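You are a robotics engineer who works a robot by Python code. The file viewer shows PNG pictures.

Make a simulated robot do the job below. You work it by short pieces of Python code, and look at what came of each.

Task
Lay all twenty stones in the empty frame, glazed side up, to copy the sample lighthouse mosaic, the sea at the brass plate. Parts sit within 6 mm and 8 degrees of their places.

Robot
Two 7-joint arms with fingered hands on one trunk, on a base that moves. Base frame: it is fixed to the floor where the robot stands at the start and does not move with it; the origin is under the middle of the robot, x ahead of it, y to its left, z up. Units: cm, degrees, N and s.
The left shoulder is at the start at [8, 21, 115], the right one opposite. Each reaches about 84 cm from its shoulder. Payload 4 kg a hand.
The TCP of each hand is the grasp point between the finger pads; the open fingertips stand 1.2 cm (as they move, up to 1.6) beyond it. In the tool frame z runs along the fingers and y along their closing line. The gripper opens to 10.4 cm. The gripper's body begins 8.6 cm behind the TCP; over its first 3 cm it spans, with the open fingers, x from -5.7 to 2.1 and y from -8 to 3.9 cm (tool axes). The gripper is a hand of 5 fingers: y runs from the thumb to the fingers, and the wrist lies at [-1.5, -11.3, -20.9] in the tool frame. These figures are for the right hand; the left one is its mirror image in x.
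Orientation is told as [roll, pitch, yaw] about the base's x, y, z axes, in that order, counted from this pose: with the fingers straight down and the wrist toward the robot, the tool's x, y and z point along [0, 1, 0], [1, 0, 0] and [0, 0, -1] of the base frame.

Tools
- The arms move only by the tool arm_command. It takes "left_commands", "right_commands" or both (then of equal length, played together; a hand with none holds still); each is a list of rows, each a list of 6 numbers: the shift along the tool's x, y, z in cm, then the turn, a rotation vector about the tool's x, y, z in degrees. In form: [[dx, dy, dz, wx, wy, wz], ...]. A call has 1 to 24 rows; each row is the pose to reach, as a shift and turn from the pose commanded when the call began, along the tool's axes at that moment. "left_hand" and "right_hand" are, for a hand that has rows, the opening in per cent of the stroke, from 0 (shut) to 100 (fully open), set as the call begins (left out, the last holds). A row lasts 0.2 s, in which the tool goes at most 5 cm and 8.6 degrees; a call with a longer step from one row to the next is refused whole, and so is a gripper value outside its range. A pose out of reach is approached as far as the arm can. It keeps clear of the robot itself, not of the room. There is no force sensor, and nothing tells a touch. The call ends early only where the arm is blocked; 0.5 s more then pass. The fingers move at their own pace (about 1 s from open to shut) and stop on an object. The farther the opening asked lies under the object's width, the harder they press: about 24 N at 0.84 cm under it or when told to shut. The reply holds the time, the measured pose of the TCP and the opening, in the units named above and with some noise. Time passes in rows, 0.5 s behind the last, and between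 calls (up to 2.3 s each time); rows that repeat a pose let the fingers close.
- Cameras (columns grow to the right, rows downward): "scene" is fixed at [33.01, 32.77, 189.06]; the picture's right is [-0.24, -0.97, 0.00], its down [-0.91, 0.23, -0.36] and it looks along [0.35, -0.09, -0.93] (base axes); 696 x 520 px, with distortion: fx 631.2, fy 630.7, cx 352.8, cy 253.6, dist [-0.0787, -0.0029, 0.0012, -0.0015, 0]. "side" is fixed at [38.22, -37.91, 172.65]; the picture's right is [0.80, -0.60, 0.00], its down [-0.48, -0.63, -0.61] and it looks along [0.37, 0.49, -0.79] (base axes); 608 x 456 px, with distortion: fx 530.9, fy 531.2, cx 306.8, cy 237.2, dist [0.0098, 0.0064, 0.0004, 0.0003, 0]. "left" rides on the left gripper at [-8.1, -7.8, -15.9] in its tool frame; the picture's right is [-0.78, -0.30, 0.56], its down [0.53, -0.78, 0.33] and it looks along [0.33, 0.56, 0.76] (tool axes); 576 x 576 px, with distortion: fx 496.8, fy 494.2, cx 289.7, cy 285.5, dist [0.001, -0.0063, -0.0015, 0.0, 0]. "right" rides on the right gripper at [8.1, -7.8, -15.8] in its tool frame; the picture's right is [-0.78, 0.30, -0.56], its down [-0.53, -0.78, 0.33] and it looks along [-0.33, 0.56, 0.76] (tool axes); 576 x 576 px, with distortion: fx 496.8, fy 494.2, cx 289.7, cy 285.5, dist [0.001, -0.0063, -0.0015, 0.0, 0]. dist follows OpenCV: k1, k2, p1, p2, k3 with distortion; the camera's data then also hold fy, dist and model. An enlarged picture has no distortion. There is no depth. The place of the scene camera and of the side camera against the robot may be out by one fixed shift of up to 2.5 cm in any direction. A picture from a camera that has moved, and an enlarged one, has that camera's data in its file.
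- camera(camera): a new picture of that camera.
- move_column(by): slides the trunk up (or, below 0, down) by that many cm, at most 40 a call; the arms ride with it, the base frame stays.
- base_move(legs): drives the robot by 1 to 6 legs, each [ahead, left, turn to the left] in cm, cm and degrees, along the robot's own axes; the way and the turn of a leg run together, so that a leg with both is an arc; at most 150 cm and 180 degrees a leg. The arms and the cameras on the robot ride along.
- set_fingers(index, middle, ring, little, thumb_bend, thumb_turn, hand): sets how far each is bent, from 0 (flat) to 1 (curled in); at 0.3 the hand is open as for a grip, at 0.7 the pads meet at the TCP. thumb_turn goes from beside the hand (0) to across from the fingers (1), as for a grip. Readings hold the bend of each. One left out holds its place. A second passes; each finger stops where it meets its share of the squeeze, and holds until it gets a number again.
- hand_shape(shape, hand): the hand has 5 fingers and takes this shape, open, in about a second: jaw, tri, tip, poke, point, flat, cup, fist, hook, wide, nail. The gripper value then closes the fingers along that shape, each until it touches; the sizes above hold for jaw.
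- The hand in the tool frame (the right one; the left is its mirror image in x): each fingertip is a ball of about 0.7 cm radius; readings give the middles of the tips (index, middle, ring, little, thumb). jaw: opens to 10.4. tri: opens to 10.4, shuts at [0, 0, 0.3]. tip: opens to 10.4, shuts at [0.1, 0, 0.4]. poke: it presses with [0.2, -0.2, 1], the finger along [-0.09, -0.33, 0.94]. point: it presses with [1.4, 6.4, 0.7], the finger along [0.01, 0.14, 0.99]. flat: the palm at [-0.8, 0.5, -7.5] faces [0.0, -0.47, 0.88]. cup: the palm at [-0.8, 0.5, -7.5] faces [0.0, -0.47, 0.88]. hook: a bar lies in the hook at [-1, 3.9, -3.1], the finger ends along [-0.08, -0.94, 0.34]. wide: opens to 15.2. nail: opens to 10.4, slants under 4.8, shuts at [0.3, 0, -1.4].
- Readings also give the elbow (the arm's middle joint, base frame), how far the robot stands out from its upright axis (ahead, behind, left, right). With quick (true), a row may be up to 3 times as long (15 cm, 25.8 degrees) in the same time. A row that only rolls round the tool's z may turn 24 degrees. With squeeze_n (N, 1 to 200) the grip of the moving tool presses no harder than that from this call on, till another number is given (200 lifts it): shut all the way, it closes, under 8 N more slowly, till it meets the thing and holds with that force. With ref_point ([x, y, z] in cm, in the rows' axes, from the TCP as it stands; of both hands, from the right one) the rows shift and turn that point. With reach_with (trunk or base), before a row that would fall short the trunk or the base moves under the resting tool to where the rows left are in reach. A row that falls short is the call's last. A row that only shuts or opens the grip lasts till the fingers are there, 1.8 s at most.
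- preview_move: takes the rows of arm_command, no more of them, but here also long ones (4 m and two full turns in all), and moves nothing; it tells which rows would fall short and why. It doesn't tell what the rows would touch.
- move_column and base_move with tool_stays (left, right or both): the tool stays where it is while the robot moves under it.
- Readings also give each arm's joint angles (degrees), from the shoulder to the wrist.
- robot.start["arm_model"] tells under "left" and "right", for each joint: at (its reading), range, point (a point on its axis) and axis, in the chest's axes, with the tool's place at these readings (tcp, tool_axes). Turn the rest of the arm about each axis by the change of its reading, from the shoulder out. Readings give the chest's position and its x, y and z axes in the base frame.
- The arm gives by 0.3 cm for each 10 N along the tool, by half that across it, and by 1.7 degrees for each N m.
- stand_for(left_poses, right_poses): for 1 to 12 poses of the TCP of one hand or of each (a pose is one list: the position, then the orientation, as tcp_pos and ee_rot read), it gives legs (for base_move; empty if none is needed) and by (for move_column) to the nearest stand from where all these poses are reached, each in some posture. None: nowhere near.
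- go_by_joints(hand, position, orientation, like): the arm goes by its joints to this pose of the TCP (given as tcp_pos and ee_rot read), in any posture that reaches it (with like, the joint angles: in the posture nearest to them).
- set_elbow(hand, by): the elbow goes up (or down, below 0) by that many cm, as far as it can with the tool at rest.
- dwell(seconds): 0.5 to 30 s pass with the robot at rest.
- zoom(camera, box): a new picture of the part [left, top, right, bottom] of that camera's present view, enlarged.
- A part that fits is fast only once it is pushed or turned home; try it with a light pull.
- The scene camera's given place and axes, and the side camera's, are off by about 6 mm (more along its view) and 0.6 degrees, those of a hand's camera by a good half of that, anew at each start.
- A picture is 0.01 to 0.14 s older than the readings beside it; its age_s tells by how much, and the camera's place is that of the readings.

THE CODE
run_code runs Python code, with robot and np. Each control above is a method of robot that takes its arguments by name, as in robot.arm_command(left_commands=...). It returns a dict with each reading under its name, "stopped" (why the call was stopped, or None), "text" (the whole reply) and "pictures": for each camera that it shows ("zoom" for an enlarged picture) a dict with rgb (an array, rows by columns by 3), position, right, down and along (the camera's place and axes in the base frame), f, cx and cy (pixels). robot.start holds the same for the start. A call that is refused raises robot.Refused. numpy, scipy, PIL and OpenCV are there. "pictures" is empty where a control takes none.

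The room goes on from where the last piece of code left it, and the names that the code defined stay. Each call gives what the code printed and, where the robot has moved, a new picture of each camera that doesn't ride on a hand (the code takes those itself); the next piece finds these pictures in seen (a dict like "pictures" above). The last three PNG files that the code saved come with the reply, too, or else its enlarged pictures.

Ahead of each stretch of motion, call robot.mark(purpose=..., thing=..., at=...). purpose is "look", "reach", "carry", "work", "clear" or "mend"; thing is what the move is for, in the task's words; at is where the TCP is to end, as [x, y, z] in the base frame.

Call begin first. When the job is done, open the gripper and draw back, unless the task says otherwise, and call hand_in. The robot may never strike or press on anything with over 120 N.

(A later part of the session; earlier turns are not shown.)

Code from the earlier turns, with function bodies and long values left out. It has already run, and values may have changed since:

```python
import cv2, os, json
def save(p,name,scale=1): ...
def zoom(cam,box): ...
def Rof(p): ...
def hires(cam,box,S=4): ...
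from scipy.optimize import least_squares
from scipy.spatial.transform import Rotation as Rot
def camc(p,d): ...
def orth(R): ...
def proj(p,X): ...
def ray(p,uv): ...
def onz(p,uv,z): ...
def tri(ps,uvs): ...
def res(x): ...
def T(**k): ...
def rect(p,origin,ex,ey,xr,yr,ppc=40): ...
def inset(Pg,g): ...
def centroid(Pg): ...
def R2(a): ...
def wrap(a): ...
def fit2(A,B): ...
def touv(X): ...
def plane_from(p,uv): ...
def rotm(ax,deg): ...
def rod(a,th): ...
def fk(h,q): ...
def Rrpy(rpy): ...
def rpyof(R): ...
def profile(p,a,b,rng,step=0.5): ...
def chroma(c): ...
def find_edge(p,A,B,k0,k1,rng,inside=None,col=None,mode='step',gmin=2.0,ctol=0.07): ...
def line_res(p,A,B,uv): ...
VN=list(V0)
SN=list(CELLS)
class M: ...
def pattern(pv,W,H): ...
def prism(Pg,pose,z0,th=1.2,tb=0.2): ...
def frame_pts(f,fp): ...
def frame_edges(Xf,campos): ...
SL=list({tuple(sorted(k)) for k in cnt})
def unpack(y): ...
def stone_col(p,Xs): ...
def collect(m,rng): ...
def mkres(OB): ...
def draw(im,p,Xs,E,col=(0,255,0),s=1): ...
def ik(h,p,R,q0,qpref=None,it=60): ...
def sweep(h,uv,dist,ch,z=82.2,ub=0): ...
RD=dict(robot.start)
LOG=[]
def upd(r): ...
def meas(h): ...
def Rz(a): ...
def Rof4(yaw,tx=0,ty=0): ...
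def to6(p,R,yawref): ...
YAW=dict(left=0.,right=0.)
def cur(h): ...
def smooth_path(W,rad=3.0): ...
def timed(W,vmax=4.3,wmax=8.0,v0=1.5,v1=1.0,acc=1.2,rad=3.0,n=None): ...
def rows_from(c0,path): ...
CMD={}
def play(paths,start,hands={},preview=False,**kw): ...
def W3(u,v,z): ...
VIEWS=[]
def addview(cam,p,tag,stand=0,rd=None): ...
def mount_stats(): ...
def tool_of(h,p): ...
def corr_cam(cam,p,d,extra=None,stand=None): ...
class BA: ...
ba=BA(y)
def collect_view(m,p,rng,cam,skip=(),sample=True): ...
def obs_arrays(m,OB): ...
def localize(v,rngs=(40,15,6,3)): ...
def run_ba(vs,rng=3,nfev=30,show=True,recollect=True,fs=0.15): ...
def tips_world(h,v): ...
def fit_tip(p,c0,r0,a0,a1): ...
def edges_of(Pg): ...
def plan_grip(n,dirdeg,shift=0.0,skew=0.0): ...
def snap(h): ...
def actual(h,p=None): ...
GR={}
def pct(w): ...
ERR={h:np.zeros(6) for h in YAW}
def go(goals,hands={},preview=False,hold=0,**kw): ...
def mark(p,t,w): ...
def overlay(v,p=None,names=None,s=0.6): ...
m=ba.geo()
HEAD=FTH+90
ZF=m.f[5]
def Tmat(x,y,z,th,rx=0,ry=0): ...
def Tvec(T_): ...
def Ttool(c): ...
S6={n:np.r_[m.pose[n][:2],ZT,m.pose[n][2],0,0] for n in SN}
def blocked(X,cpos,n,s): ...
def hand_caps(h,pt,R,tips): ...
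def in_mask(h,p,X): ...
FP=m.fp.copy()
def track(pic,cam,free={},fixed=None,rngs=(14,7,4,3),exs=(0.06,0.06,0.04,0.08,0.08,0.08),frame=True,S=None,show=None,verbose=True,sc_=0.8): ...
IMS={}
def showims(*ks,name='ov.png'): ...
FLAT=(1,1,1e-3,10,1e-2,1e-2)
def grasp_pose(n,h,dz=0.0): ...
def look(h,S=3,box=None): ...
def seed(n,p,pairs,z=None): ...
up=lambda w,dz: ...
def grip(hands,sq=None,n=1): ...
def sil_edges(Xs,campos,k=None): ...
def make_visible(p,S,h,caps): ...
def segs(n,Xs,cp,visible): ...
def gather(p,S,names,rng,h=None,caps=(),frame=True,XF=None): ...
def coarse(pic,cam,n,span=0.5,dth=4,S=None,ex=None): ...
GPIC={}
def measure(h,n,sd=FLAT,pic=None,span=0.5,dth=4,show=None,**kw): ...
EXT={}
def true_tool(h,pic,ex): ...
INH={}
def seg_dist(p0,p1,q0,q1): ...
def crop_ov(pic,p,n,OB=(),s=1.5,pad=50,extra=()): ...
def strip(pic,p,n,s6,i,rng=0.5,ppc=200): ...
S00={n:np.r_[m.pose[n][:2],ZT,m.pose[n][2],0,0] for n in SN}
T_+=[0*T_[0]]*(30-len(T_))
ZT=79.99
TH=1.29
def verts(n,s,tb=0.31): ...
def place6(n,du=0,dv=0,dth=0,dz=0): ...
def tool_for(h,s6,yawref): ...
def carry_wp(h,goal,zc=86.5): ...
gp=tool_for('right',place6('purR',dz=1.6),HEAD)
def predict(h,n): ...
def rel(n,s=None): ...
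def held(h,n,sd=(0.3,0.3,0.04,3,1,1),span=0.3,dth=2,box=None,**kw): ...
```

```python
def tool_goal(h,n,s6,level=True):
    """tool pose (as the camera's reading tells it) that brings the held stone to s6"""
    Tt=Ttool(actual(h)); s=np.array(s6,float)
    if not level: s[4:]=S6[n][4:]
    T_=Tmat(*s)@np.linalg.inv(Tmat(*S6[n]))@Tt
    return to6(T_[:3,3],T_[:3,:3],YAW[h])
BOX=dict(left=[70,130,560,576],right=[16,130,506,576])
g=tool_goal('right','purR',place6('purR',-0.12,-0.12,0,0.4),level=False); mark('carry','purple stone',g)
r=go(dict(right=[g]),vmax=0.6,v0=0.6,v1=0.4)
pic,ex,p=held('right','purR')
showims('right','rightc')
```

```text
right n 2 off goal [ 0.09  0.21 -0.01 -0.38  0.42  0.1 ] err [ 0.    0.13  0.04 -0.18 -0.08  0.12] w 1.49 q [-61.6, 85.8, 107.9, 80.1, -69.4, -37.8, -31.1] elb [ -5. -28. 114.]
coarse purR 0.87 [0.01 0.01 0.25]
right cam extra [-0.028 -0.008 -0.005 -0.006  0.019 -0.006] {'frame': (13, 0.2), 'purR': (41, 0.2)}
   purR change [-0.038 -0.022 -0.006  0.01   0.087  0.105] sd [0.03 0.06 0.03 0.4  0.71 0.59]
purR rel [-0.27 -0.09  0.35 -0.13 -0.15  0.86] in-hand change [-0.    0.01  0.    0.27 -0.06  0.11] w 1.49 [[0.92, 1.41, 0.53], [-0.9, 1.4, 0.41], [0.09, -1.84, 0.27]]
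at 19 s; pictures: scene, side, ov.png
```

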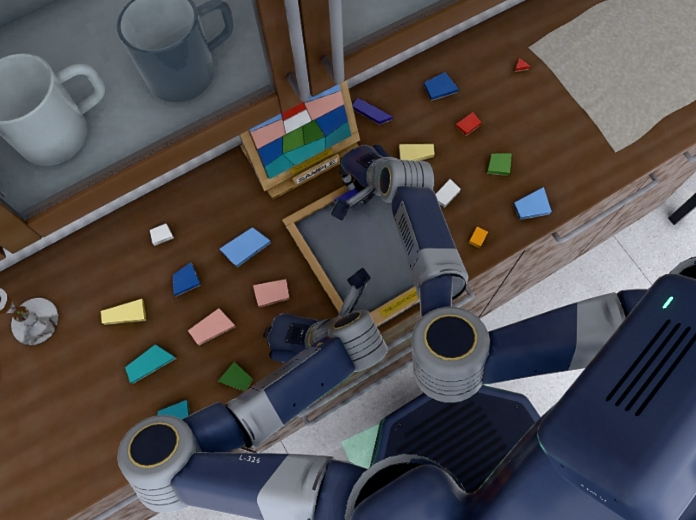

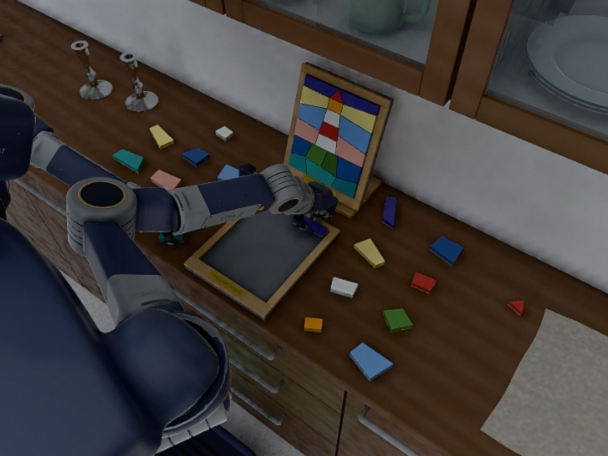

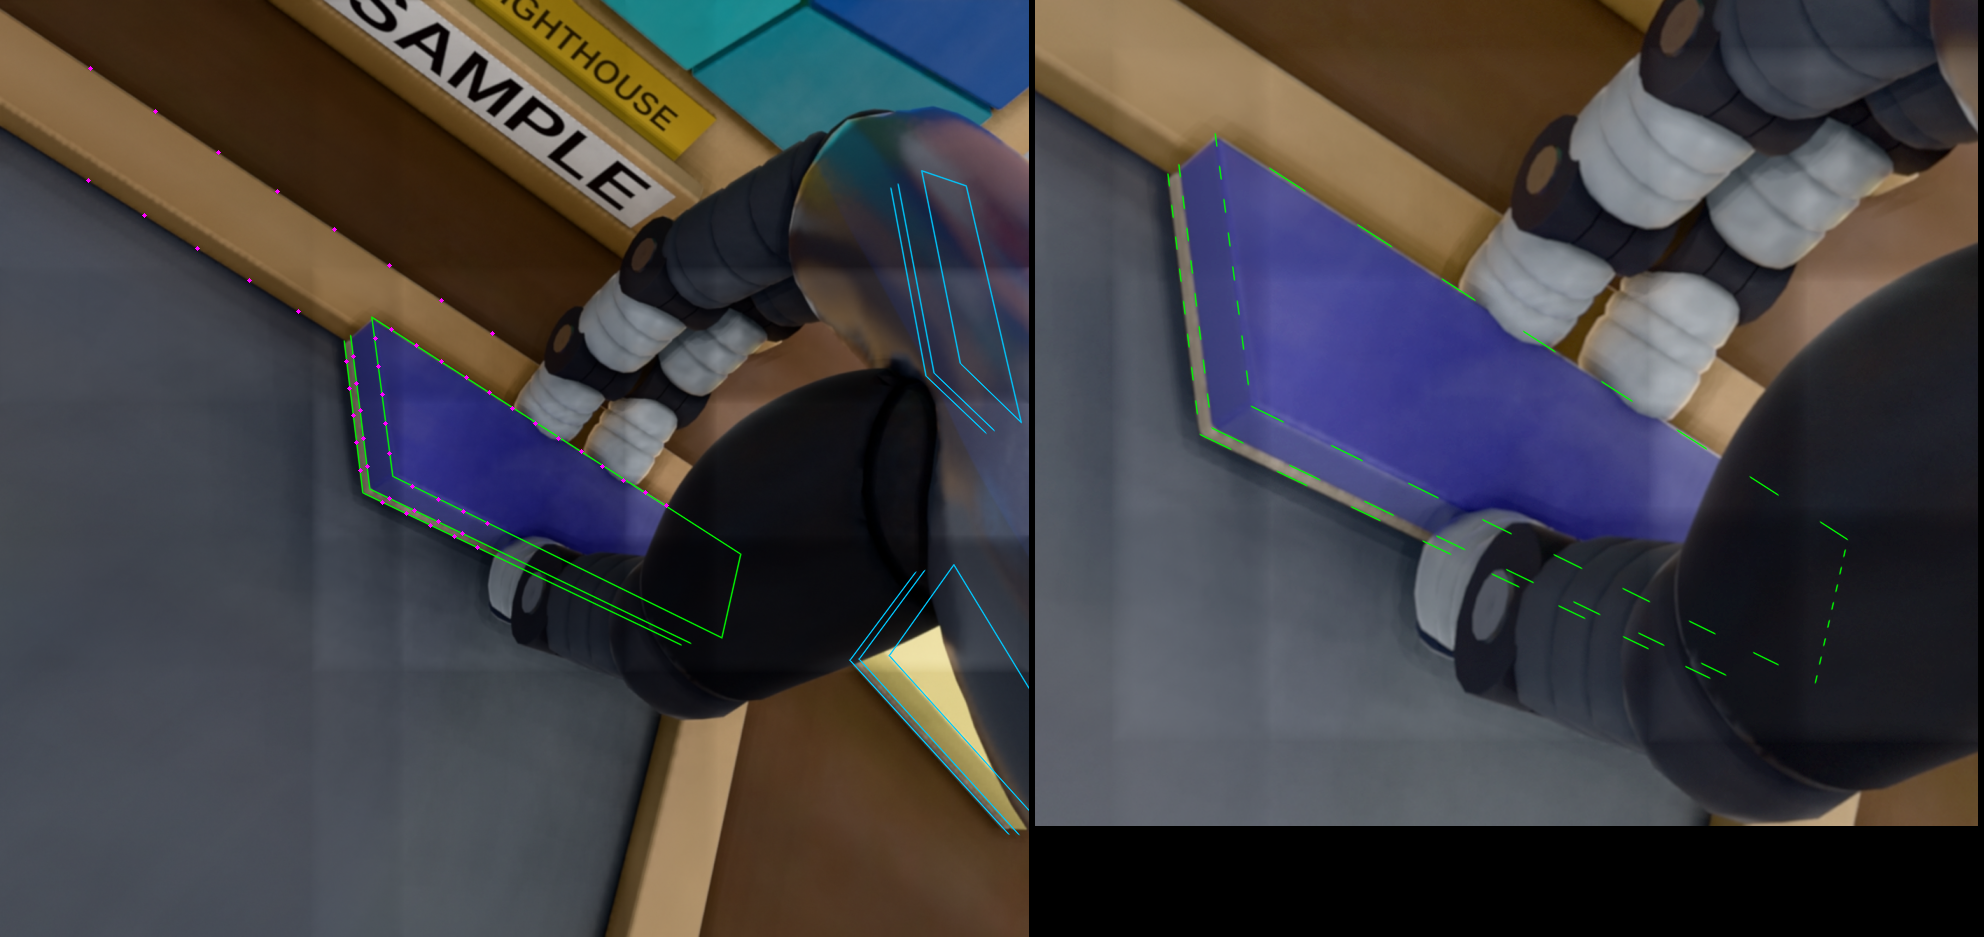

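```python
def errs(): return {h:(actual(h)-CMD[h]).round(2).tolist() for h in YAW}
print(RD['t'],errs(),RD['chest position'])
for i in range(2):
    upd(robot.dwell(seconds=0.5)); print(RD['t'],errs(),RD['chest position'],RD['right_fingertips'][4],RD['right_joint angles'])
for l in LOG[-8:]: print(l['t'],l['chest position'],l['chest axes'][2],l['trunk travel left (down, up)'])
```

```text
19.3 {'left': [-0.1, 0.1, 0.06, 0.05, 0.03, -0.29], 'right': [0.0, 0.13, 0.04, -0.18, -0.08, 0.12]} [26.96, 6.21, 115.37]
19.8 {'left': [-0.1, 0.1, 0.06, 0.05, 0.03, -0.29], 'right': [0.0, 0.11, 0.04, -0.19, -0.08, 0.12]} [26.95, 6.21, 115.37] [0.09, -1.84, 0.27] [-61.6, 85.8, 107.9, 80.2, -69.4, -37.8, -31.1]
20.3 {'left': [-0.1, 0.1, 0.05, 0.05, 0.03, -0.29], 'right': [0.0, 0.12, 0.06, -0.2, -0.09, 0.13]} [26.95, 6.21, 115.37] [-0.03, -1.9, 0.27] [-61.6, 85.8, 107.9, 80.2, -69.4, -37.8, -31.1]
11.0 [26.91, 6.1, 114.94] [0.0026, 0.0008, 1.0] [-52.7, 31.3]
12.0 [26.91, 6.1, 114.95] [0.0026, 0.0008, 1.0] [-52.7, 31.3]
13.3 [26.92, 6.09, 114.92] [0.0027, 0.0007, 1.0] [-52.7, 31.3]
14.5 [26.92, 6.11, 114.92] [0.0026, 0.0009, 1.0] [-52.7, 31.3]
18.5 [26.95, 6.22, 115.37] [0.0021, 0.002, 1.0] [-52.7, 31.3]
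19.3 [26.96, 6.21, 115.37] [0.0022, 0.002, 1.0] [-52.7, 31.3]
19.8 [26.95, 6.21, 115.37] [0.0021, 0.002, 1.0] [-52.7, 31.3]
20.3 [26.95, 6.21, 115.37] [0.0021, 0.002, 1.0] [-52.7, 31.3]
at 20 s; pictures: scene, side
```

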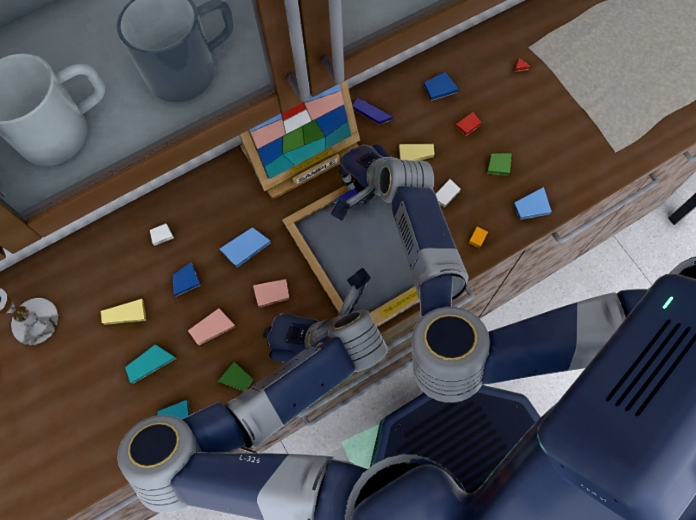

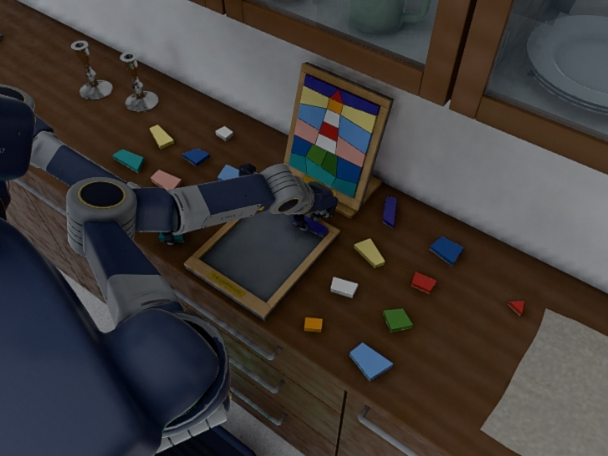

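```python
MOVES=[]
_play=play
def play(paths,start,hands={},preview=False,**kw):
    if preview: return _play(paths,start,hands,True,**kw)
    pre={h:dict(h=h,q0=np.array(RD[h+'_joint angles']),c0=start[h].copy(),e0=actual(h)-CMD[h],path=np.array(paths[h]),ch0=(RD['chest position'],RD['chest axes']),hand=hands.get(h)) for h in paths}
    r=_play(paths,start,hands,False,**kw)
    for h in paths: pre[h].update(q1=np.array(RD[h+'_joint angles']),e1=actual(h)-CMD[h],ch1=(RD['chest position'],RD['chest axes'])); MOVES.append(pre[h])
    return r
for h in YAW: ERR[h]=actual(h)-CMD[h]
g=tool_goal('right','purR',place6('purR',0.04,0.04,0,0.35),level=False)
r=go(dict(right=[g]),vmax=0.6,v0=0.6,v1=0.4)
pic,ex,p=held('right','purR')
showims('right','rightc')
```

```text
right n 1 off goal [ 0.   -0.06  0.12  0.34  0.18 -0.12] err [0.   0.06 0.18 0.14 0.1  0.01] w 1.56 q [-61.1, 85.8, 107.8, 80.1, -68.7, -38.3, -32.4] elb [ -5. -28. 114.]
coarse purR 0.86 [ 0.01 -0.02  0.25]
right cam extra [-0.05  -0.016 -0.016 -0.006  0.039 -0.016] {'frame': (14, 0.5), 'purR': (41, 0.3)}
   purR change [-0.079 -0.008 -0.005  0.463  0.085  0.59 ] sd [0.03 0.06 0.03 0.4  0.71 0.58]
purR rel [ 0.11 -0.02  0.49  1.04 -0.23  1.56] in-hand change [ 0.01 -0.    0.02  0.73 -0.5   0.25] w 1.56 [[0.92, 1.41, 0.53], [-0.9, 1.4, 0.41], [-0.03, -1.9, 0.27]]
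at 21 s; pictures: scene, side, ov.png
```

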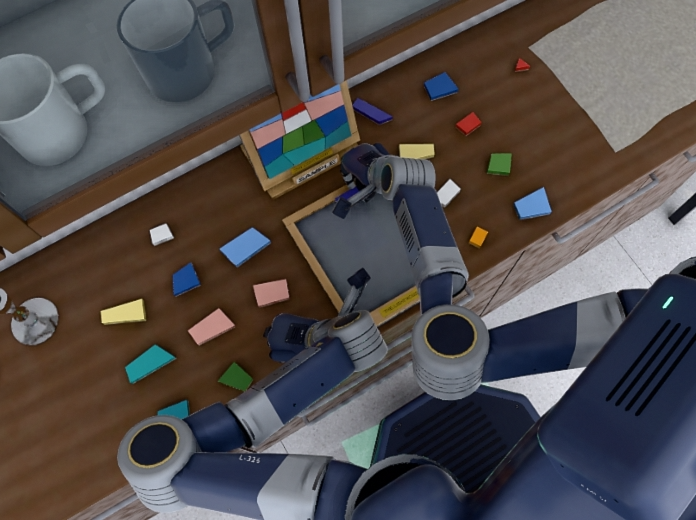

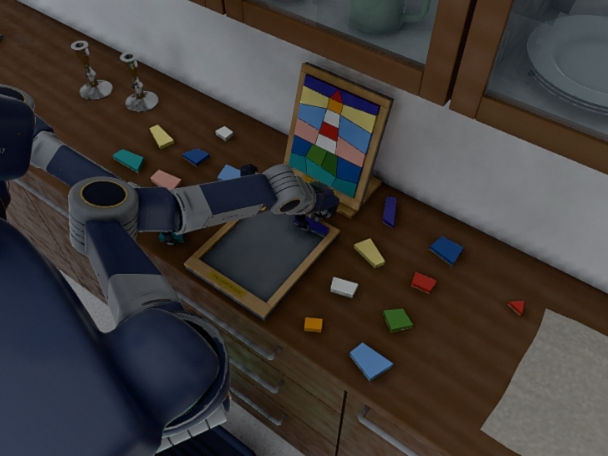

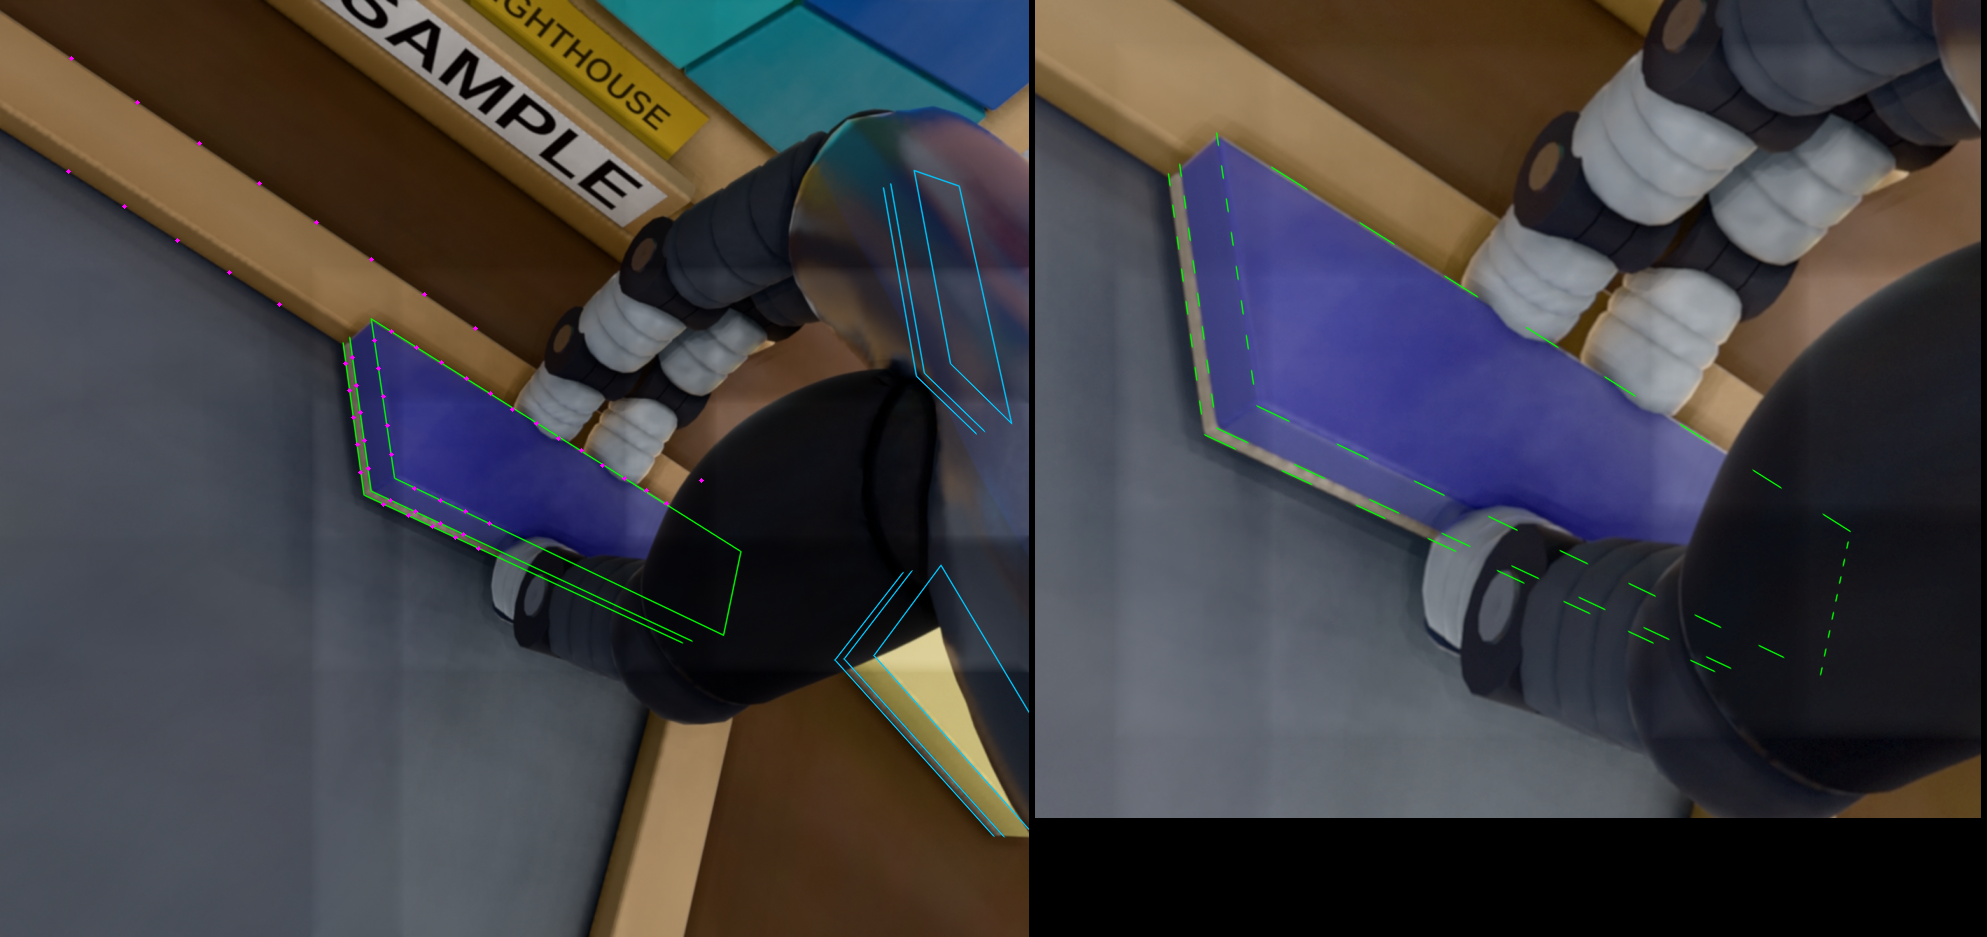

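```python
mark('clear','purple stone',CMD['right'])
before=rel('purR')
grip(dict(right=pct(GR['purR']['w']+0.9)))
def settled(h,n,**kw):
    S6[n][2]=ZF; S6[n][4:]=0
    pic,ex,p=measure(h,n,(0.3,0.3,0.01,3,0.05,0.05),span=0.4,dth=3,**kw); IMS[h+'c']=crop_ov(pic,p,n,s=1.2,pad=110); print(n,'settled',rel(n).round(2)); return pic,ex,p
pic,ex,p=settled('right','purR'); print(before.round(2))
showims('right','rightc')
```

```text
right w 3.16 tips [[0.8, 2.39, 0.44], [-0.92, 2.32, 0.37], [0.03, -2.43, 0.18]] moved [-0.01 -0.04 -0.16  0.01 -0.07  0.02]
coarse purR 0.92 [-0.12  0.09  0.75]
right cam extra [-0.025 -0.006  0.069 -0.021 -0.031 -0.009] {'frame': (14, 0.5), 'purR': (44, 0.4)}
   purR change [ 0.028 -0.026 -0.005  0.09  -0.003 -0.001] sd [0.02 0.06 0.01 0.12 0.05 0.05]
purR settled [ 0.03 -0.09 -0.01  1.88 -0.   -0.  ]
[ 0.11 -0.02  0.49  1.04 -0.23  1.56]
at 22 s; pictures: scene, side, ov.png
```

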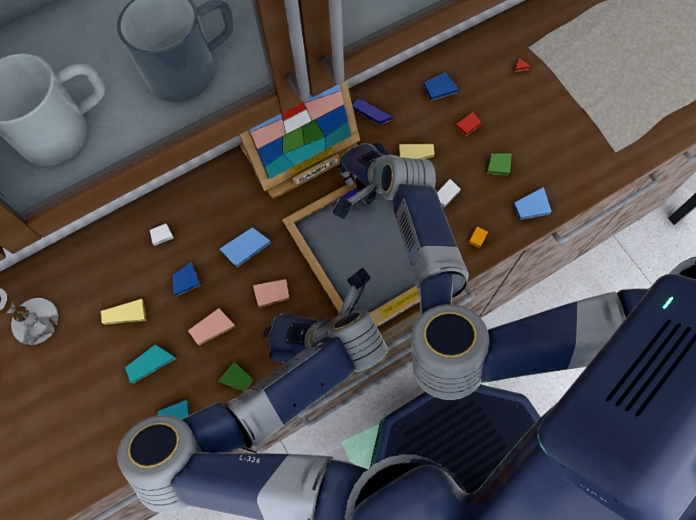

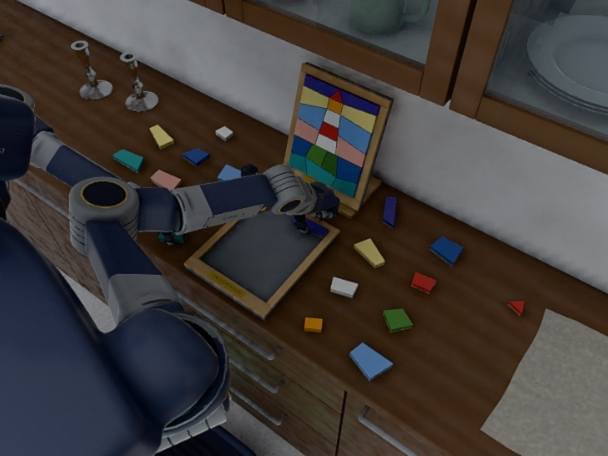

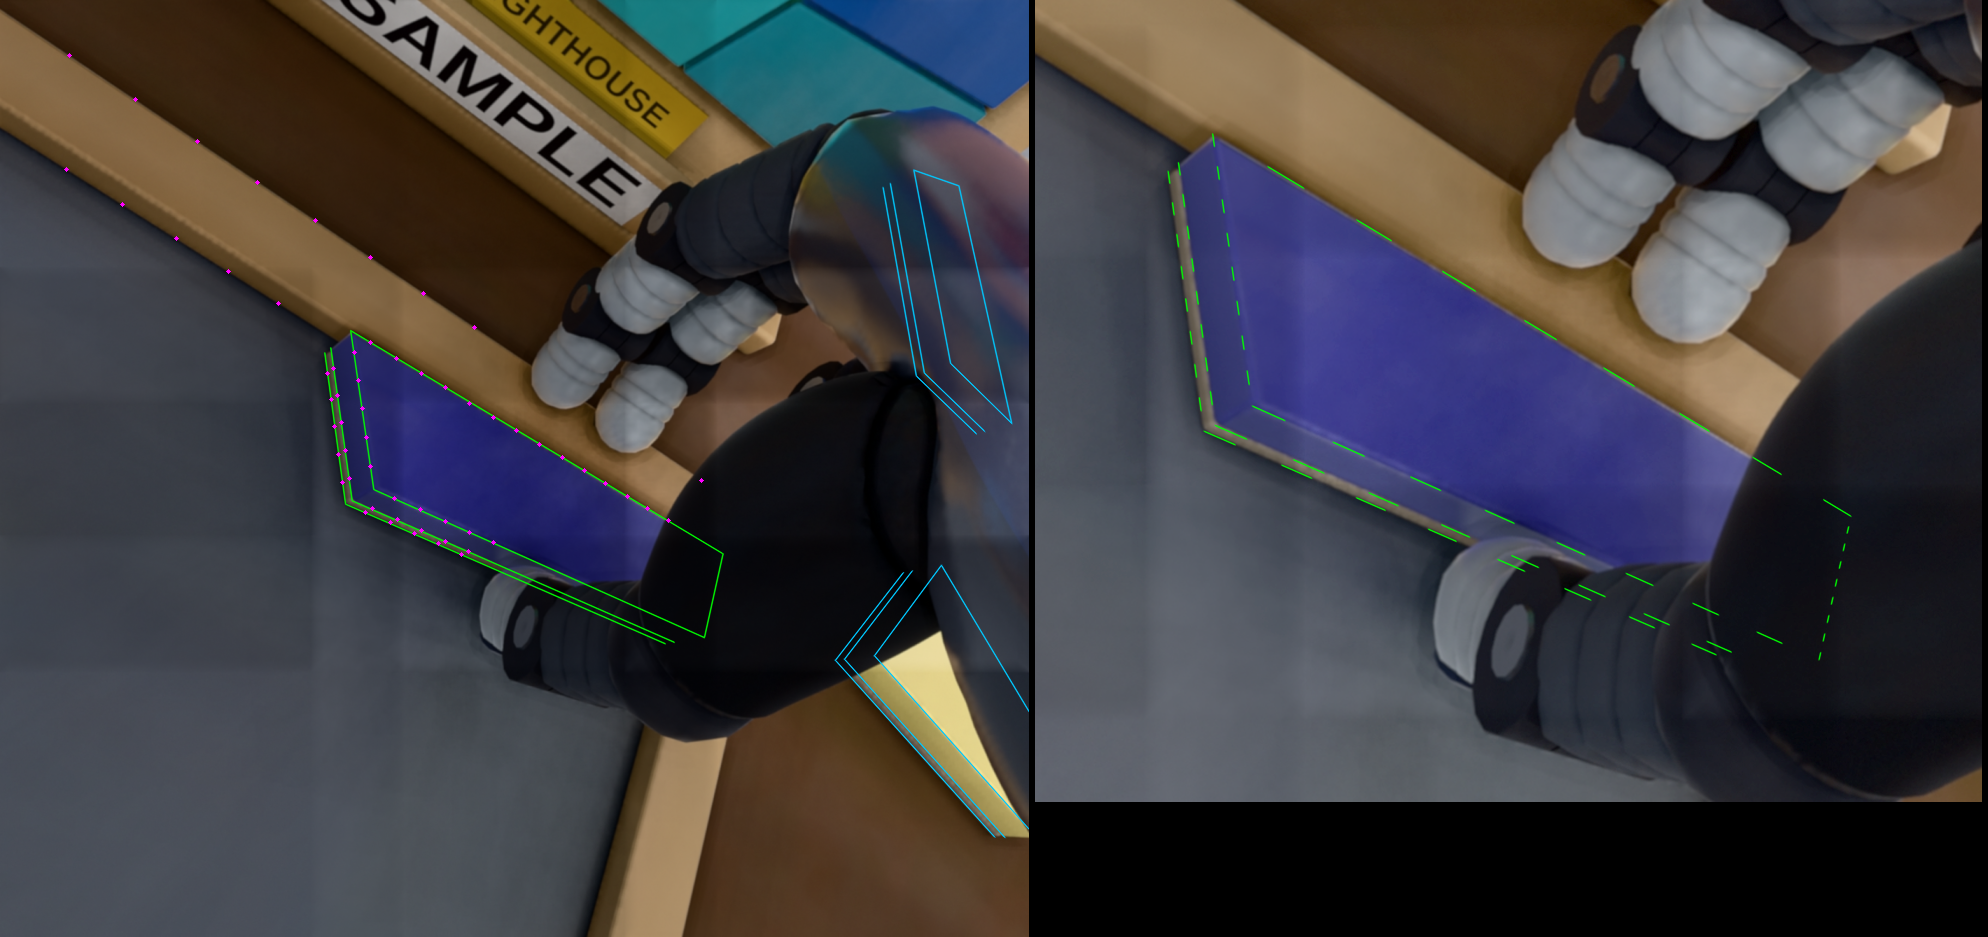

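```python
PLACED=['purR']
def chest():
    return np.array(RD['chest position']),orth(np.array(RD['chest axes']).T)
def to_chest(w):
    c,R=chest(); return R.T@(w[:3]-c),R.T@Rof4(*w[3:])
def ikj3(h,w,j3,q0):
    p,R=to_chest(w); idx=[0,1,3,4,5,6]
    def f(z):
        q=np.insert(z,2,j3); pp,RR,_,_=fk(h,q); return np.r_[pp-p,20*Rot.from_matrix(RR@R.T).as_rotvec()]
    s=least_squares(f,np.array(q0,float)[idx]); return np.insert(s.x,2,j3),np.abs(s.fun).max()
def family(h,w,j3s,q0):
    out={}; q=np.array(q0,float)
    for j in j3s:
        for jj in np.linspace(q[2],j,5)[1:]: q,e=ikj3(h,w,jj,q)
        out[j]=(q.copy(),e)
    return out
def fkw(h,q):
    c,R=chest(); p,RR,pts_,_=fk(h,q); return c+R@p,R@RR,pts_@R.T+c
q_now=np.array(RD['right_joint angles']); print(fkw('right',q_now)[0].round(2),actual('right').round(2))
def wuv(u,v,z,yaw): return np.r_[W3(u,v,z),HEAD+yaw,0,0]
A_=wuv(6,6,88,0); B_=wuv(31,1.4,88,-20)
fa=family('right',A_,[105,60,30,0,-30,-60,-90],q_now); fb=family('right',B_,[105,60,30,0,-30,-60,-90],q_now)
for nm,ff in(('A',fa),('B',fb)):
    for j,(q,e) in ff.items(): print(nm,q.round(0),round(e,2),touv(fkw('right',q)[2][3]).round(0))
def lin(h,q0,q1):
    P_=np.array([touv(fkw(h,q0+(q1-q0)*t)[0])[0] for t in np.linspace(0,1,7)]); tilt=max(np.degrees(np.arccos(-fkw(h,q0+(q1-q0)*t)[1][2,2])) for t in np.linspace(0,1,7)); return P_.round(0).tolist(),round(tilt)
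print(lin('right',fa[105][0],fb[-60][0])); print(lin('right',fa[0][0],fb[-60][0])); print(lin('right',fa[0][0],fb[-90][0]))
```

```text
[83.5  19.66 83.48] [83.75 19.83 83.21 17.88  0.08 -0.  ]
A [-67.  92. 105.  92. -70. -43. -36.] 0.0 [[ -6. -31. 117.]]
A [-62.  50.  60.  92. -41. -78.  -9.] 0.0 [[  2. -32.  95.]]
A [-44.  38.  30.  92. -26. -87.   6.] 0.0 [[ 10. -29.  91.]]
A [-22.  34.   0.  92. -13. -92.  18.] 0.0 [[ 16. -27.  89.]]
A [ -1.  38. -30.  92.  -0. -93.  31.] 0.0 [[ 23. -24.  91.]]
A [ 17.  50. -60.  92.  17. -91.  48.] 0.0 [[ 30. -20.  95.]]
A [ 25.  76. -90.  92.  41. -77.  72.] 0.0 [[ 36. -15. 108.]]
B [-41.  91. 105. 108. -53. -53. -62.] 0.0 [[  1. -19. 116.]]
B [-34.  39.  60. 108. -26. -88. -20.] 0.0 [[ 11. -26.  92.]]
B [-12.  27.  30. 108. -14. -94.  -5.] 0.0 [[ 18. -29.  88.]]
B [ 12.  25.   0. 108.  -5. -96.   6.] 0.0 [[ 24. -30.  87.]]
B [ 36.  27. -30. 108.   4. -96.  17.] 0.0 [[ 30. -31.  88.]]
B [ 58.  39. -60. 108.  17. -93.  33.] 0.0 [[ 38. -32.  92.]]
B [ 67.  70. -90. 108.  39. -77.  61.] 0.0 [[ 49. -32. 105.]]
code40:27: RuntimeWarning: invalid value encountered in arccos
  P_=np.array([touv(fkw(h,q0+(q1-q0)*t)[0])[0] for t in np.linspace(0,1,7)]); tilt=max(np.degrees(np.arccos(-fkw(h,q0+(q1-q0)*t)[1][2,2])) for t in np.linspace(0,1,7)); return P_.round(0).tolist(),round(tilt)
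Traceback (most recent call last):
  File "code40", line 28, in <module>
    print(lin('right',fa[105][0],fb[-60][0])); print(lin('right',fa[0][0],fb[-60][0])); print(lin('right',fa[0][0],fb[-90][0]))
          ~~~^^^^^^^^^^^^^^^^^^^^^^^^^^^^^^^
  File "code40", line 27, in lin
    P_=np.array([touv(fkw(h,q0+(q1-q0)*t)[0])[0] for t in np.linspace(0,1,7)]); tilt=max(np.degrees(np.arccos(-fkw(h,q0+(q1-q0)*t)[1][2,2])) for t in np.linspace(0,1,7)); return P_.round(0).tolist(),round(tilt)
                                                                                                                                                                                                       ~~~~~^^^^^^
ValueError: cannot convert float NaN to integer
at 22 s; pictures: none, as the robot has not moved
```

```python
def lin(h,q0,q1):
    F=[fkw(h,q0+(q1-q0)*t) for t in np.linspace(0,1,7)]
    return [touv(f[0])[0].round(0).tolist() for f in F],round(max(np.degrees(np.arccos(np.clip(-f[1][2,2],-1,1))) for f in F)),[touv(f[2][3])[0].round(0).tolist() for f in F[::2]]
for a,b in((fa[105],fb[-60]),(fa[105],fb[-90]),(fa[0],fb[-60]),(fa[0],fb[-90]),(fa[105],fb[0])): print(lin('right',a[0],b[0]))
```

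```text
([[6.0, 6.0, 88.0], [26.0, 15.0, 103.0], [38.0, 14.0, 118.0], [40.0, 13.0, 125.0], [37.0, 13.0, 120.0], [35.0, 11.0, 105.0], [31.0, 1.0, 88.0]], 53, [[-6.0, -31.0, 117.0], [8.0, -16.0, 106.0], [29.0, -18.0, 97.0], [38.0, -32.0, 92.0]])
([[6.0, 6.0, 88.0], [27.0, 17.0, 112.0], [37.0, 12.0, 136.0], [31.0, 8.0, 147.0], [22.0, 11.0, 139.0], [23.0, 14.0, 115.0], [31.0, 1.0, 88.0]], 84, [[-6.0, -31.0, 117.0], [10.0, -14.0, 111.0], [34.0, -14.0, 107.0], [49.0, -32.0, 105.0]])
([[6.0, 6.0, 88.0], [10.0, 8.0, 90.0], [15.0, 8.0, 91.0], [19.0, 8.0, 92.0], [24.0, 7.0, 91.0], [28.0, 5.0, 90.0], [31.0, 1.0, 88.0]], 6, [[16.0, -27.0, 89.0], [24.0, -25.0, 90.0], [32.0, -27.0, 91.0], [38.0, -32.0, 92.0]])
([[6.0, 6.0, 88.0], [7.0, 10.0, 95.0], [10.0, 12.0, 99.0], [13.0, 12.0, 101.0], [18.0, 11.0, 99.0], [24.0, 8.0, 94.0], [31.0, 1.0, 88.0]], 20, [[16.0, -27.0, 89.0], [26.0, -20.0, 93.0], [39.0, -22.0, 99.0], [49.0, -32.0, 105.0]])
([[6.0, 6.0, 88.0], [20.0, 11.0, 94.0], [30.0, 12.0, 99.0], [36.0, 12.0, 103.0], [37.0, 10.0, 102.0], [35.0, 7.0, 96.0], [31.0, 1.0, 88.0]], 24, [[-6.0, -31.0, 117.0], [2.0, -21.0, 104.0], [16.0, -21.0, 94.0], [24.0, -30.0, 87.0]])
at 22 s; pictures: none, as the robot has not moved
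```

```python
GR['grnL']=plan_grip('grnL',0)
A_=wuv(7,6,89,0); c=actual('right')
mark('clear','purple stone',A_)
r=go(dict(right=[up(c,3.5),A_]),v0=0.9,v1=2,rad=1.5)
r=upd(robot.set_elbow(hand='right',by=-30)); print(RD['right_joint angles'],touv(RD['right_elbow']).round(0),(actual('right')-CMD['right']).round(2))
B_=grasp_pose('grnL','right'); B_[2]=89
q_now=np.array(RD['right_joint angles']); qb=family('right',B_,[-62],q_now)[-62][0]; print(qb.round(0),lin('right',q_now,qb))
```

```text
right n 5 off goal [ 0.09 -0.18  0.09 -0.11 -0.19  0.01] err [ 0.08 -0.16  0.11  0.04 -0.16  0.03] w 3.17 q [-67.0, 93.4, 103.7, 94.6, -69.5, -44.2, -38.4] elb [ -6. -31. 117.]
[-36.7, 36.7, 21.3, 94.5, -22.0, -91.4, 7.7] [[ 12. -28.  90.]] [-0.05 -0.14  0.03 -0.15 -0.   -0.18]
[ 55.  44. -62. 108.  15. -99.  46.] ([[7.0, 6.0, 89.0], [11.0, 8.0, 93.0], [15.0, 9.0, 95.0], [19.0, 9.0, 96.0], [23.0, 8.0, 95.0], [28.0, 6.0, 93.0], [31.0, 1.0, 89.0]], 11, [[12.0, -28.0, 90.0], [21.0, -23.0, 91.0], [31.0, -24.0, 92.0], [40.0, -30.0, 93.0]])
at 26 s; pictures: scene, side
```

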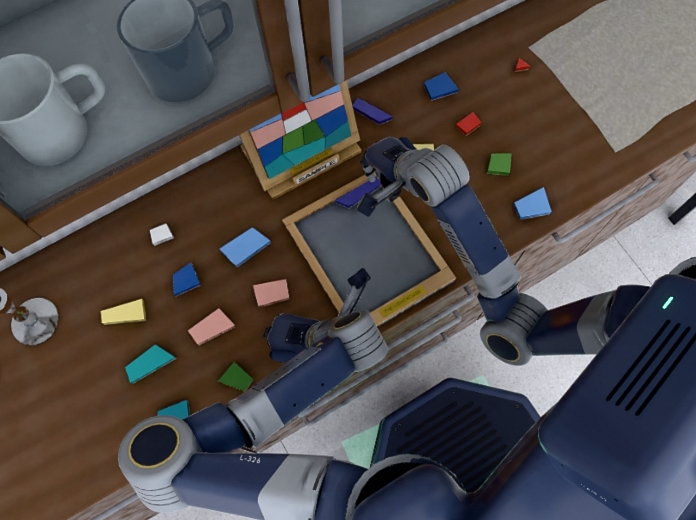

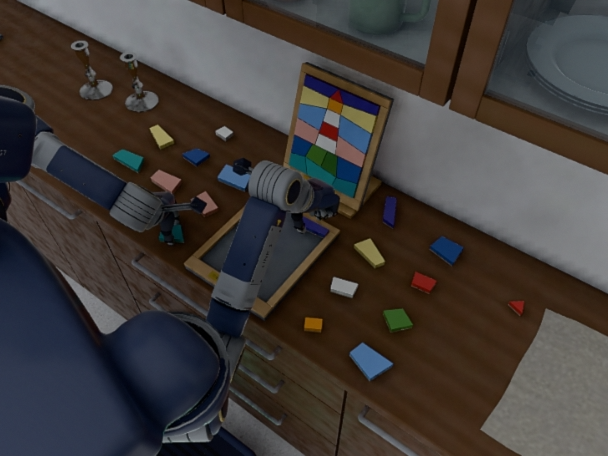

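```python
mark('reach','light green stone',B_)
r=upd(robot.go_by_joints(hand='right',position=B_[:3].tolist(),orientation=rpyof(Rof4(*B_[3:])).tolist(),like=qb.tolist()))
YAW['right']=B_[3]; CMD['right']=B_.copy(); ERR['right']=actual('right')-B_
print(RD['right_joint angles'],touv(RD['right_elbow']).round(0),ERR['right'].round(2),RD['t'])
XSAM=m.X['sample']
def Emat(ex,c):
    T_=np.eye(4); Re=Rot.from_rotvec(np.radians(ex[3:6])).as_matrix(); T_[:3,:3]=Re; T_[:3,3]=c+ex[:3]-Re@c; return T_
def track(pic,cam,free={},fixed=None,rngs=(14,7,4,3),exs=(0.08,0.08,0.07,0.1,0.1,0.1),frame=True,S=None,show=None,verbose=True,sc_=0.8,heldn=None,prior={},fsd=(0.003,0.003,0.003)):
    S=dict(S or S6); v=dict(cam=cam,p=pic,tag='_',stand=0); h=cam if cam in YAW else None
    fn=list(free); S0_={n:np.array(prior.get(n,S[n])) for n in fn}; z=np.r_[np.zeros(6),np.concatenate([S[n]-S0_[n] for n in fn]) if fn else [],0,0,0]
    sd=np.r_[exs,np.concatenate([free[n] for n in fn]) if fn else [],fsd]
    names=fn+[n for n in (fixed if fixed is not None else SN) if n not in fn]
    caps=hand_caps(h,*tool_of(h,pic),RD[h+'_fingertips']) if h else ()
    camf=lambda z: ba.cam(v,ba.d,ba.sh,ba.st,{'_':z[:6]}); c0=camf(np.zeros(6))['position']
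    def pose(z,k,n):
        s=S0_[n]+z[6+6*k:12+6*k]
        if n==heldn: t=Tvec(Emat(z,c0)@Tmat(*s)); t[3]=s[3]+wrap(t[3]-s[3]); return t
        return s
    for rng in rngs:
        p=camf(z); XF=frame_pts(m.f,FP+z[-3:]); OB=gather(p,S,names,rng,h,caps,frame,XF)
        if h and frame:
            vis=make_visible(p,S,h,caps)
            for va,vb in SL:
                i,j=VN.index(va),VN.index(vb)
                for a,b in((0.15,0.5),(0.5,0.85)):
                    if vis(XSAM[i]+(XSAM[j]-XSAM[i])*a,None) and vis(XSAM[i]+(XSAM[j]-XSAM[i])*b,None):
                        e=find_edge(p,XSAM[i],XSAM[j],a,b,max(rng,4),mode='dark',gmin=0.5)
                        if e: OB.append(('sample',i,j,e[0],0.35))
        if not OB: print('no edges'); return S,z[:6],p,OB
        UV=np.array([o[3] for o in OB]); Wt=np.array([o[4]*(1 if o[0] in free or o[0]=='frame' else 0.5) for o in OB]); used=set(o[0] for o in OB)
        XS={n:(XF if n=='frame' else XSAM if n=='sample' else verts(n,S[n])) for n in used}
        def f(z):
            for k,n in enumerate(fn): XS[n]=verts(n,pose(z,k,n))
            XS['frame']=frame_pts(m.f,FP+z[-3:])
            e=line_res(camf(z),np.array([XS[o[0]][o[1]] for o in OB]),np.array([XS[o[0]][o[2]] for o in OB]),UV)*Wt/max(0.8,rng/6)
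            return np.r_[np.sign(e)*np.sqrt(2.25*np.log1p(e*e/2.25)),z/sd]
        sol=least_squares(f,z,x_scale=sd,max_nfev=30); z=sol.x
        for k,n in enumerate(fn): S[n]=pose(z,k,n)
    p=camf(z); rs=np.abs(f(z)[:len(OB)]*0.8/Wt); post=np.sqrt(np.diag(np.linalg.inv(sol.jac.T@sol.jac))); track.dF=z[-3:]
    if verbose:
        print(cam,'cam',z[:6].round(2),'sd',post[:3].round(2),' '.join('%s:%d/%.1f'%(n,sum(o[0]==n for o in OB),np.median([r for o,r in zip(OB,rs) if o[0]==n])) for n in used),('frame moved',z[-3:].round(2)) if fsd[0]>0.01 else '')
        for k,n in enumerate(fn):
            if n in used and (k==0 or np.abs(z[6+6*k:8+6*k]).max()>0.04 or abs(z[9+6*k])>0.5): print('  ',n,'change',z[6+6*k:12+6*k].round(2),'sd',post[6+6*k:12+6*k].round(2))
    if show:
        im=cv2.resize(pic['rgb'],None,fx=sc_,fy=sc_,interpolation=cv2.INTER_AREA)
        for n in names:
            Xs=verts(n,S[n])
            if n in used and ((Xs-p['position'])@p['along']).min()>3: draw(im,p,Xs,[e for e in sil_edges(Xs,p['position']) if e[2] in('top','near')],(0,255,0) if n in free else (0,200,255),sc_)
        for o in OB: cv2.circle(im,tuple(((o[3]+0.5)*sc_).astype(int).tolist()),2,(255,0,255),-1)
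        IMS[show]=im
    return S,z[:6],p,OB
NB=(0.04,0.04,0.002,0.5,0.01,0.01)
def measure(h,n,sd=FLAT,pic=None,span=0.5,dth=4,show=None,nb=None,**kw):
    pic=pic or look(h); GPIC[h]=pic; pr={n:S6[n].copy()}
    if span: S6[n]=coarse(pic,h,n,span,dth)
    free={n:sd}
    if nb:
        for k in PLACED:
            if k!=n and np.linalg.norm(S6[k][:2]-S6[n][:2])<9: free[k]=nb
    S,ex,p,OB=track(pic,h,free,rngs=(8,4,3),show=show or h,sc_=0.55,prior=pr,**kw); S6.update(S); EXT[h]=ex
    return pic,ex,p
INH0={}
def gripped(h,n):
    """stone pinched, still on the counter"""
    t=np.array(RD[h+'_fingertips']); dy=((t[0,1]+t[1,1])/2+t[4,1])/2; a=actual(h); g=GR[n]
    th=a[3]-90-g['rel']; S6[n]=np.r_[a[:2]+R2(a[3])@[dy*0.8,0]-R2(th)@g['c'],ZT,th,0,0]
    pic,ex,p=measure(h,n,(0.5,0.5,0.02,5,0.5,0.5),span=0.45,dth=4); IMS[h+'c']=crop_ov(pic,p,n,s=1.0,pad=90)
    INH[h]=np.linalg.inv(true_tool(h,pic,ex))@Tmat(*S6[n]); INH0[h]=INH[h].copy(); print(n,'in hand',INH[h][:3,3].round(2),'tips',t[[0,1,4]].tolist(),'span-w %.2f'%((t[0,1]+t[1,1])/2-t[4,1]-g['w']))
def held(h,n,sd=(0.15,0.15,0.04,1.5,0.7,0.7),span=0.3,dth=2.3,**kw):
    Tt=Ttool(actual(h)); a=Tvec(Tt@INH[h]); a0=Tvec(Tt@INH0[h]); a[[2,4,5]]=a0[[2,4,5]]; S6[n]=a
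    pic,ex,p=measure(h,n,sd,span=span,dth=dth,heldn=n,**kw); INH[h]=np.linalg.inv(true_tool(h,pic,ex))@Tmat(*S6[n])
    print(n,'REL',rel(n).round(2),'slip since pick',Tvec(np.linalg.inv(INH0[h])@INH[h]).round(2),'gaps',gaps(n)); IMS[h+'c']=crop_ov(pic,p,n,s=1.0,pad=130,extra=[k for k in PLACED if np.linalg.norm(S6[k][:2]-S6[n][:2])<8]); return pic,ex,p
def poly_uv(n,r_=None):
    r_=rel(n) if r_ is None else r_; return m.poly[n]@R2(r_[3]).T+m.cen[n]+r_[:2]
def sep(A,B):
    _,Na,_=edges_of(A); _,Nb,_=edges_of(B)
    return max(((B@Na.T).min(0)-(A*Na).sum(1)).max(),((A@Nb.T).min(0)-(B*Nb).sum(1)).max())
RIMU,RIMV=9.06,11.06
def gaps(n,r_=None,lim=0.6):
    A=poly_uv(n,r_); out={k:sep(A,poly_uv(k)) for k in PLACED if k!=n}
    out.update(rimL=A[:,0].min()+RIMU,rimR=RIMU-A[:,0].max(),rimB=A[:,1].min()+RIMV,rimT=RIMV-A[:,1].max())
    return {k:round(float(v),2) for k,v in out.items() if v<lim}
ERR['left']=actual('left')-CMD['left']
gripped('left','teaL'); showims('left','leftc')
gp=tool_for('left',place6('teaL',0.2,0.2,0,1.5),HEAD); print(go(dict(left=carry_wp('left',gp)),preview=True))
```

```text
[53.8, 41.7, -59.0, 108.0, 13.0, -99.3, 43.8] [[ 39. -30.  92.]] [ 0.09  0.03 -0.08  0.06 -0.04 -0.24] 30.0
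coarse teaL 0.94 [-0.03  0.14  0.5 ]
left cam [ 0.05 -0.05 -0.03 -0.01  0.02 -0.04] sd [0.04 0.01 0.03] frame:2/0.5 teaM:24/1.6 pnkR:35/0.7 pnkL:29/1.1 teaL:36/0.5 
   teaL change [ 0.02  0.06 -0.    0.61 -0.18  0.39] sd [0.02 0.02 0.02 0.18 0.34 0.35]
teaL in hand [ 0.08 -0.14  1.4 ] tips [[-0.77, 2.27, 0.29], [0.96, 2.27, 0.45], [-0.01, -2.63, 0.29]] span-w 1.10
every row is in reach
left fingertips at the last pose, as now bent (base frame): [[64.9, 25.2, 83.7], [64.1, 26.7, 83.6], [60.9, 26.9, 90.5], [60.2, 27.8, 91.1], [60.1, 23.6, 83.7]]
at 30 s; pictures: scene, side, ov.png
```

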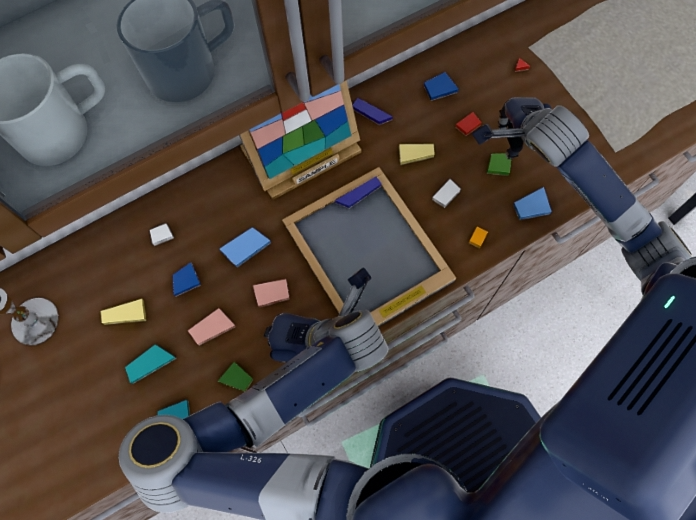

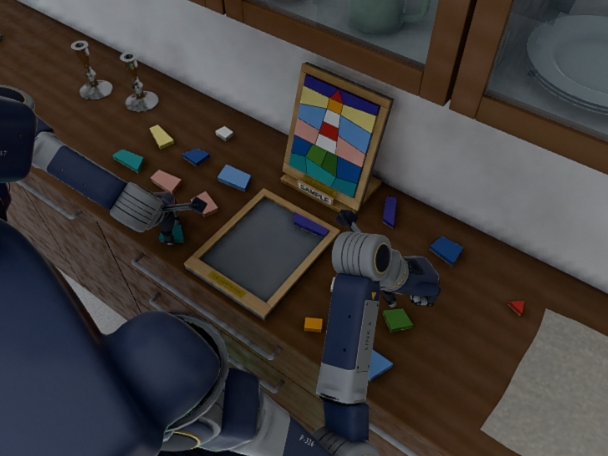

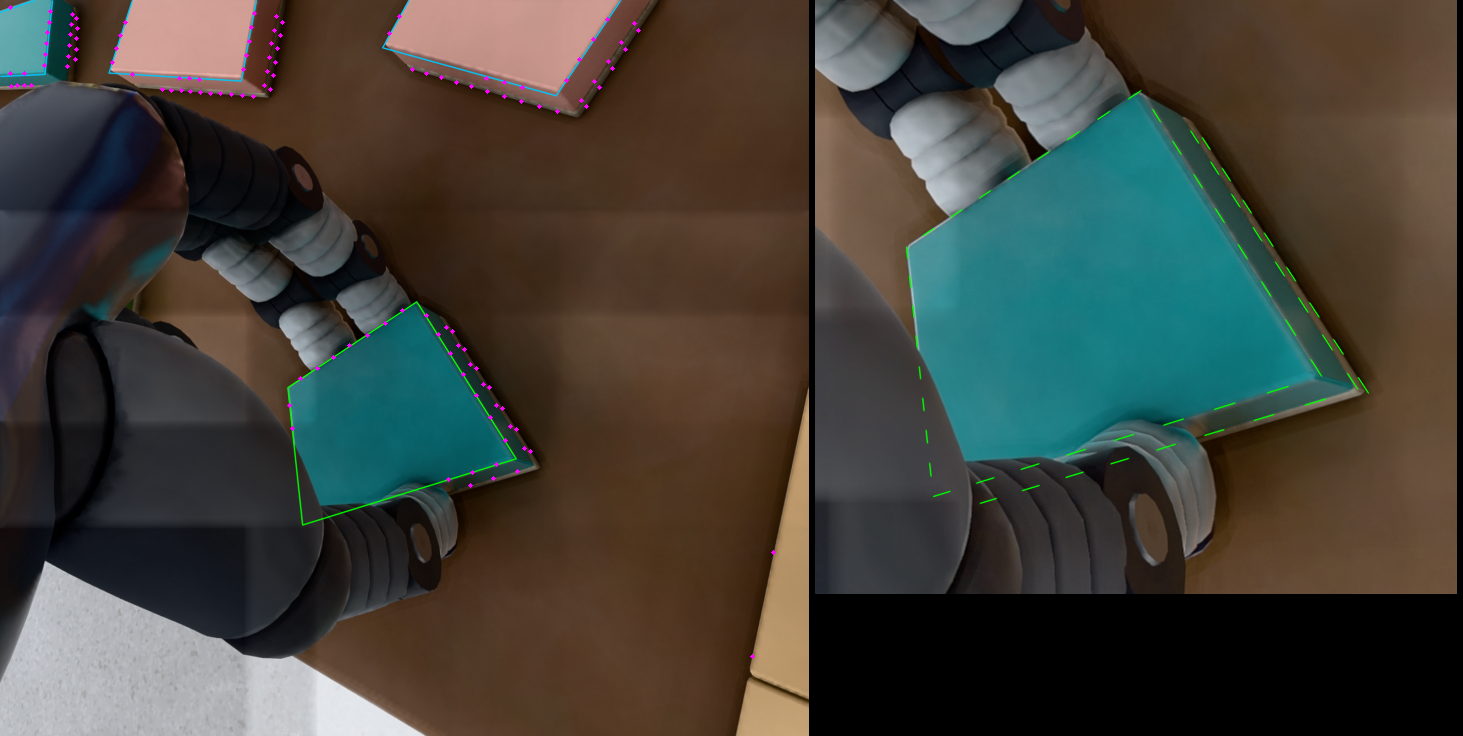

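```python
gp=tool_for('left',place6('teaL',0.3,0.3,0,0.5),HEAD); mark('carry','teal corner stone',gp)
ERR['left']*=0.5
r=go(dict(left=carry_wp('left',gp,85.6)),v0=0.9,v1=0.5,rad=1.6)
pic,ex,p=held('left','teaL'); showims('left','leftc')
```

```text
left n 9 off goal [-0.13 -0.13  0.14 -0.14 -0.1   0.06] err [-0.13 -0.14  0.2  -0.13 -0.13 -0.04] w 3.45 q [25.6, 80.1, -111.9, 119.3, 34.9, -89.7, 112.7] elb [-34. -15. 111.]
coarse teaL 0.94 [-0.02  0.01 -0.05]
left cam [ 0.04 -0.01 -0.    0.03 -0.02  0.02] sd [0.02 0.03 0.05] frame:12/0.1 teaL:36/0.3 skyR:37/0.3 
   teaL change [ 0.01  0.02 -0.04 -0.41 -0.54 -0.04] sd [0.01 0.02 0.03 0.16 0.32 0.46]
teaL REL [ 0.39  0.2   0.61 -0.53 -0.4  -0.12] slip since pick [-0.01  0.01 -0.04 -0.41 -0.12 -0.53] gaps {'rimL': 0.49, 'rimB': 0.29}
at 32 s; pictures: scene, side, ov.png
```

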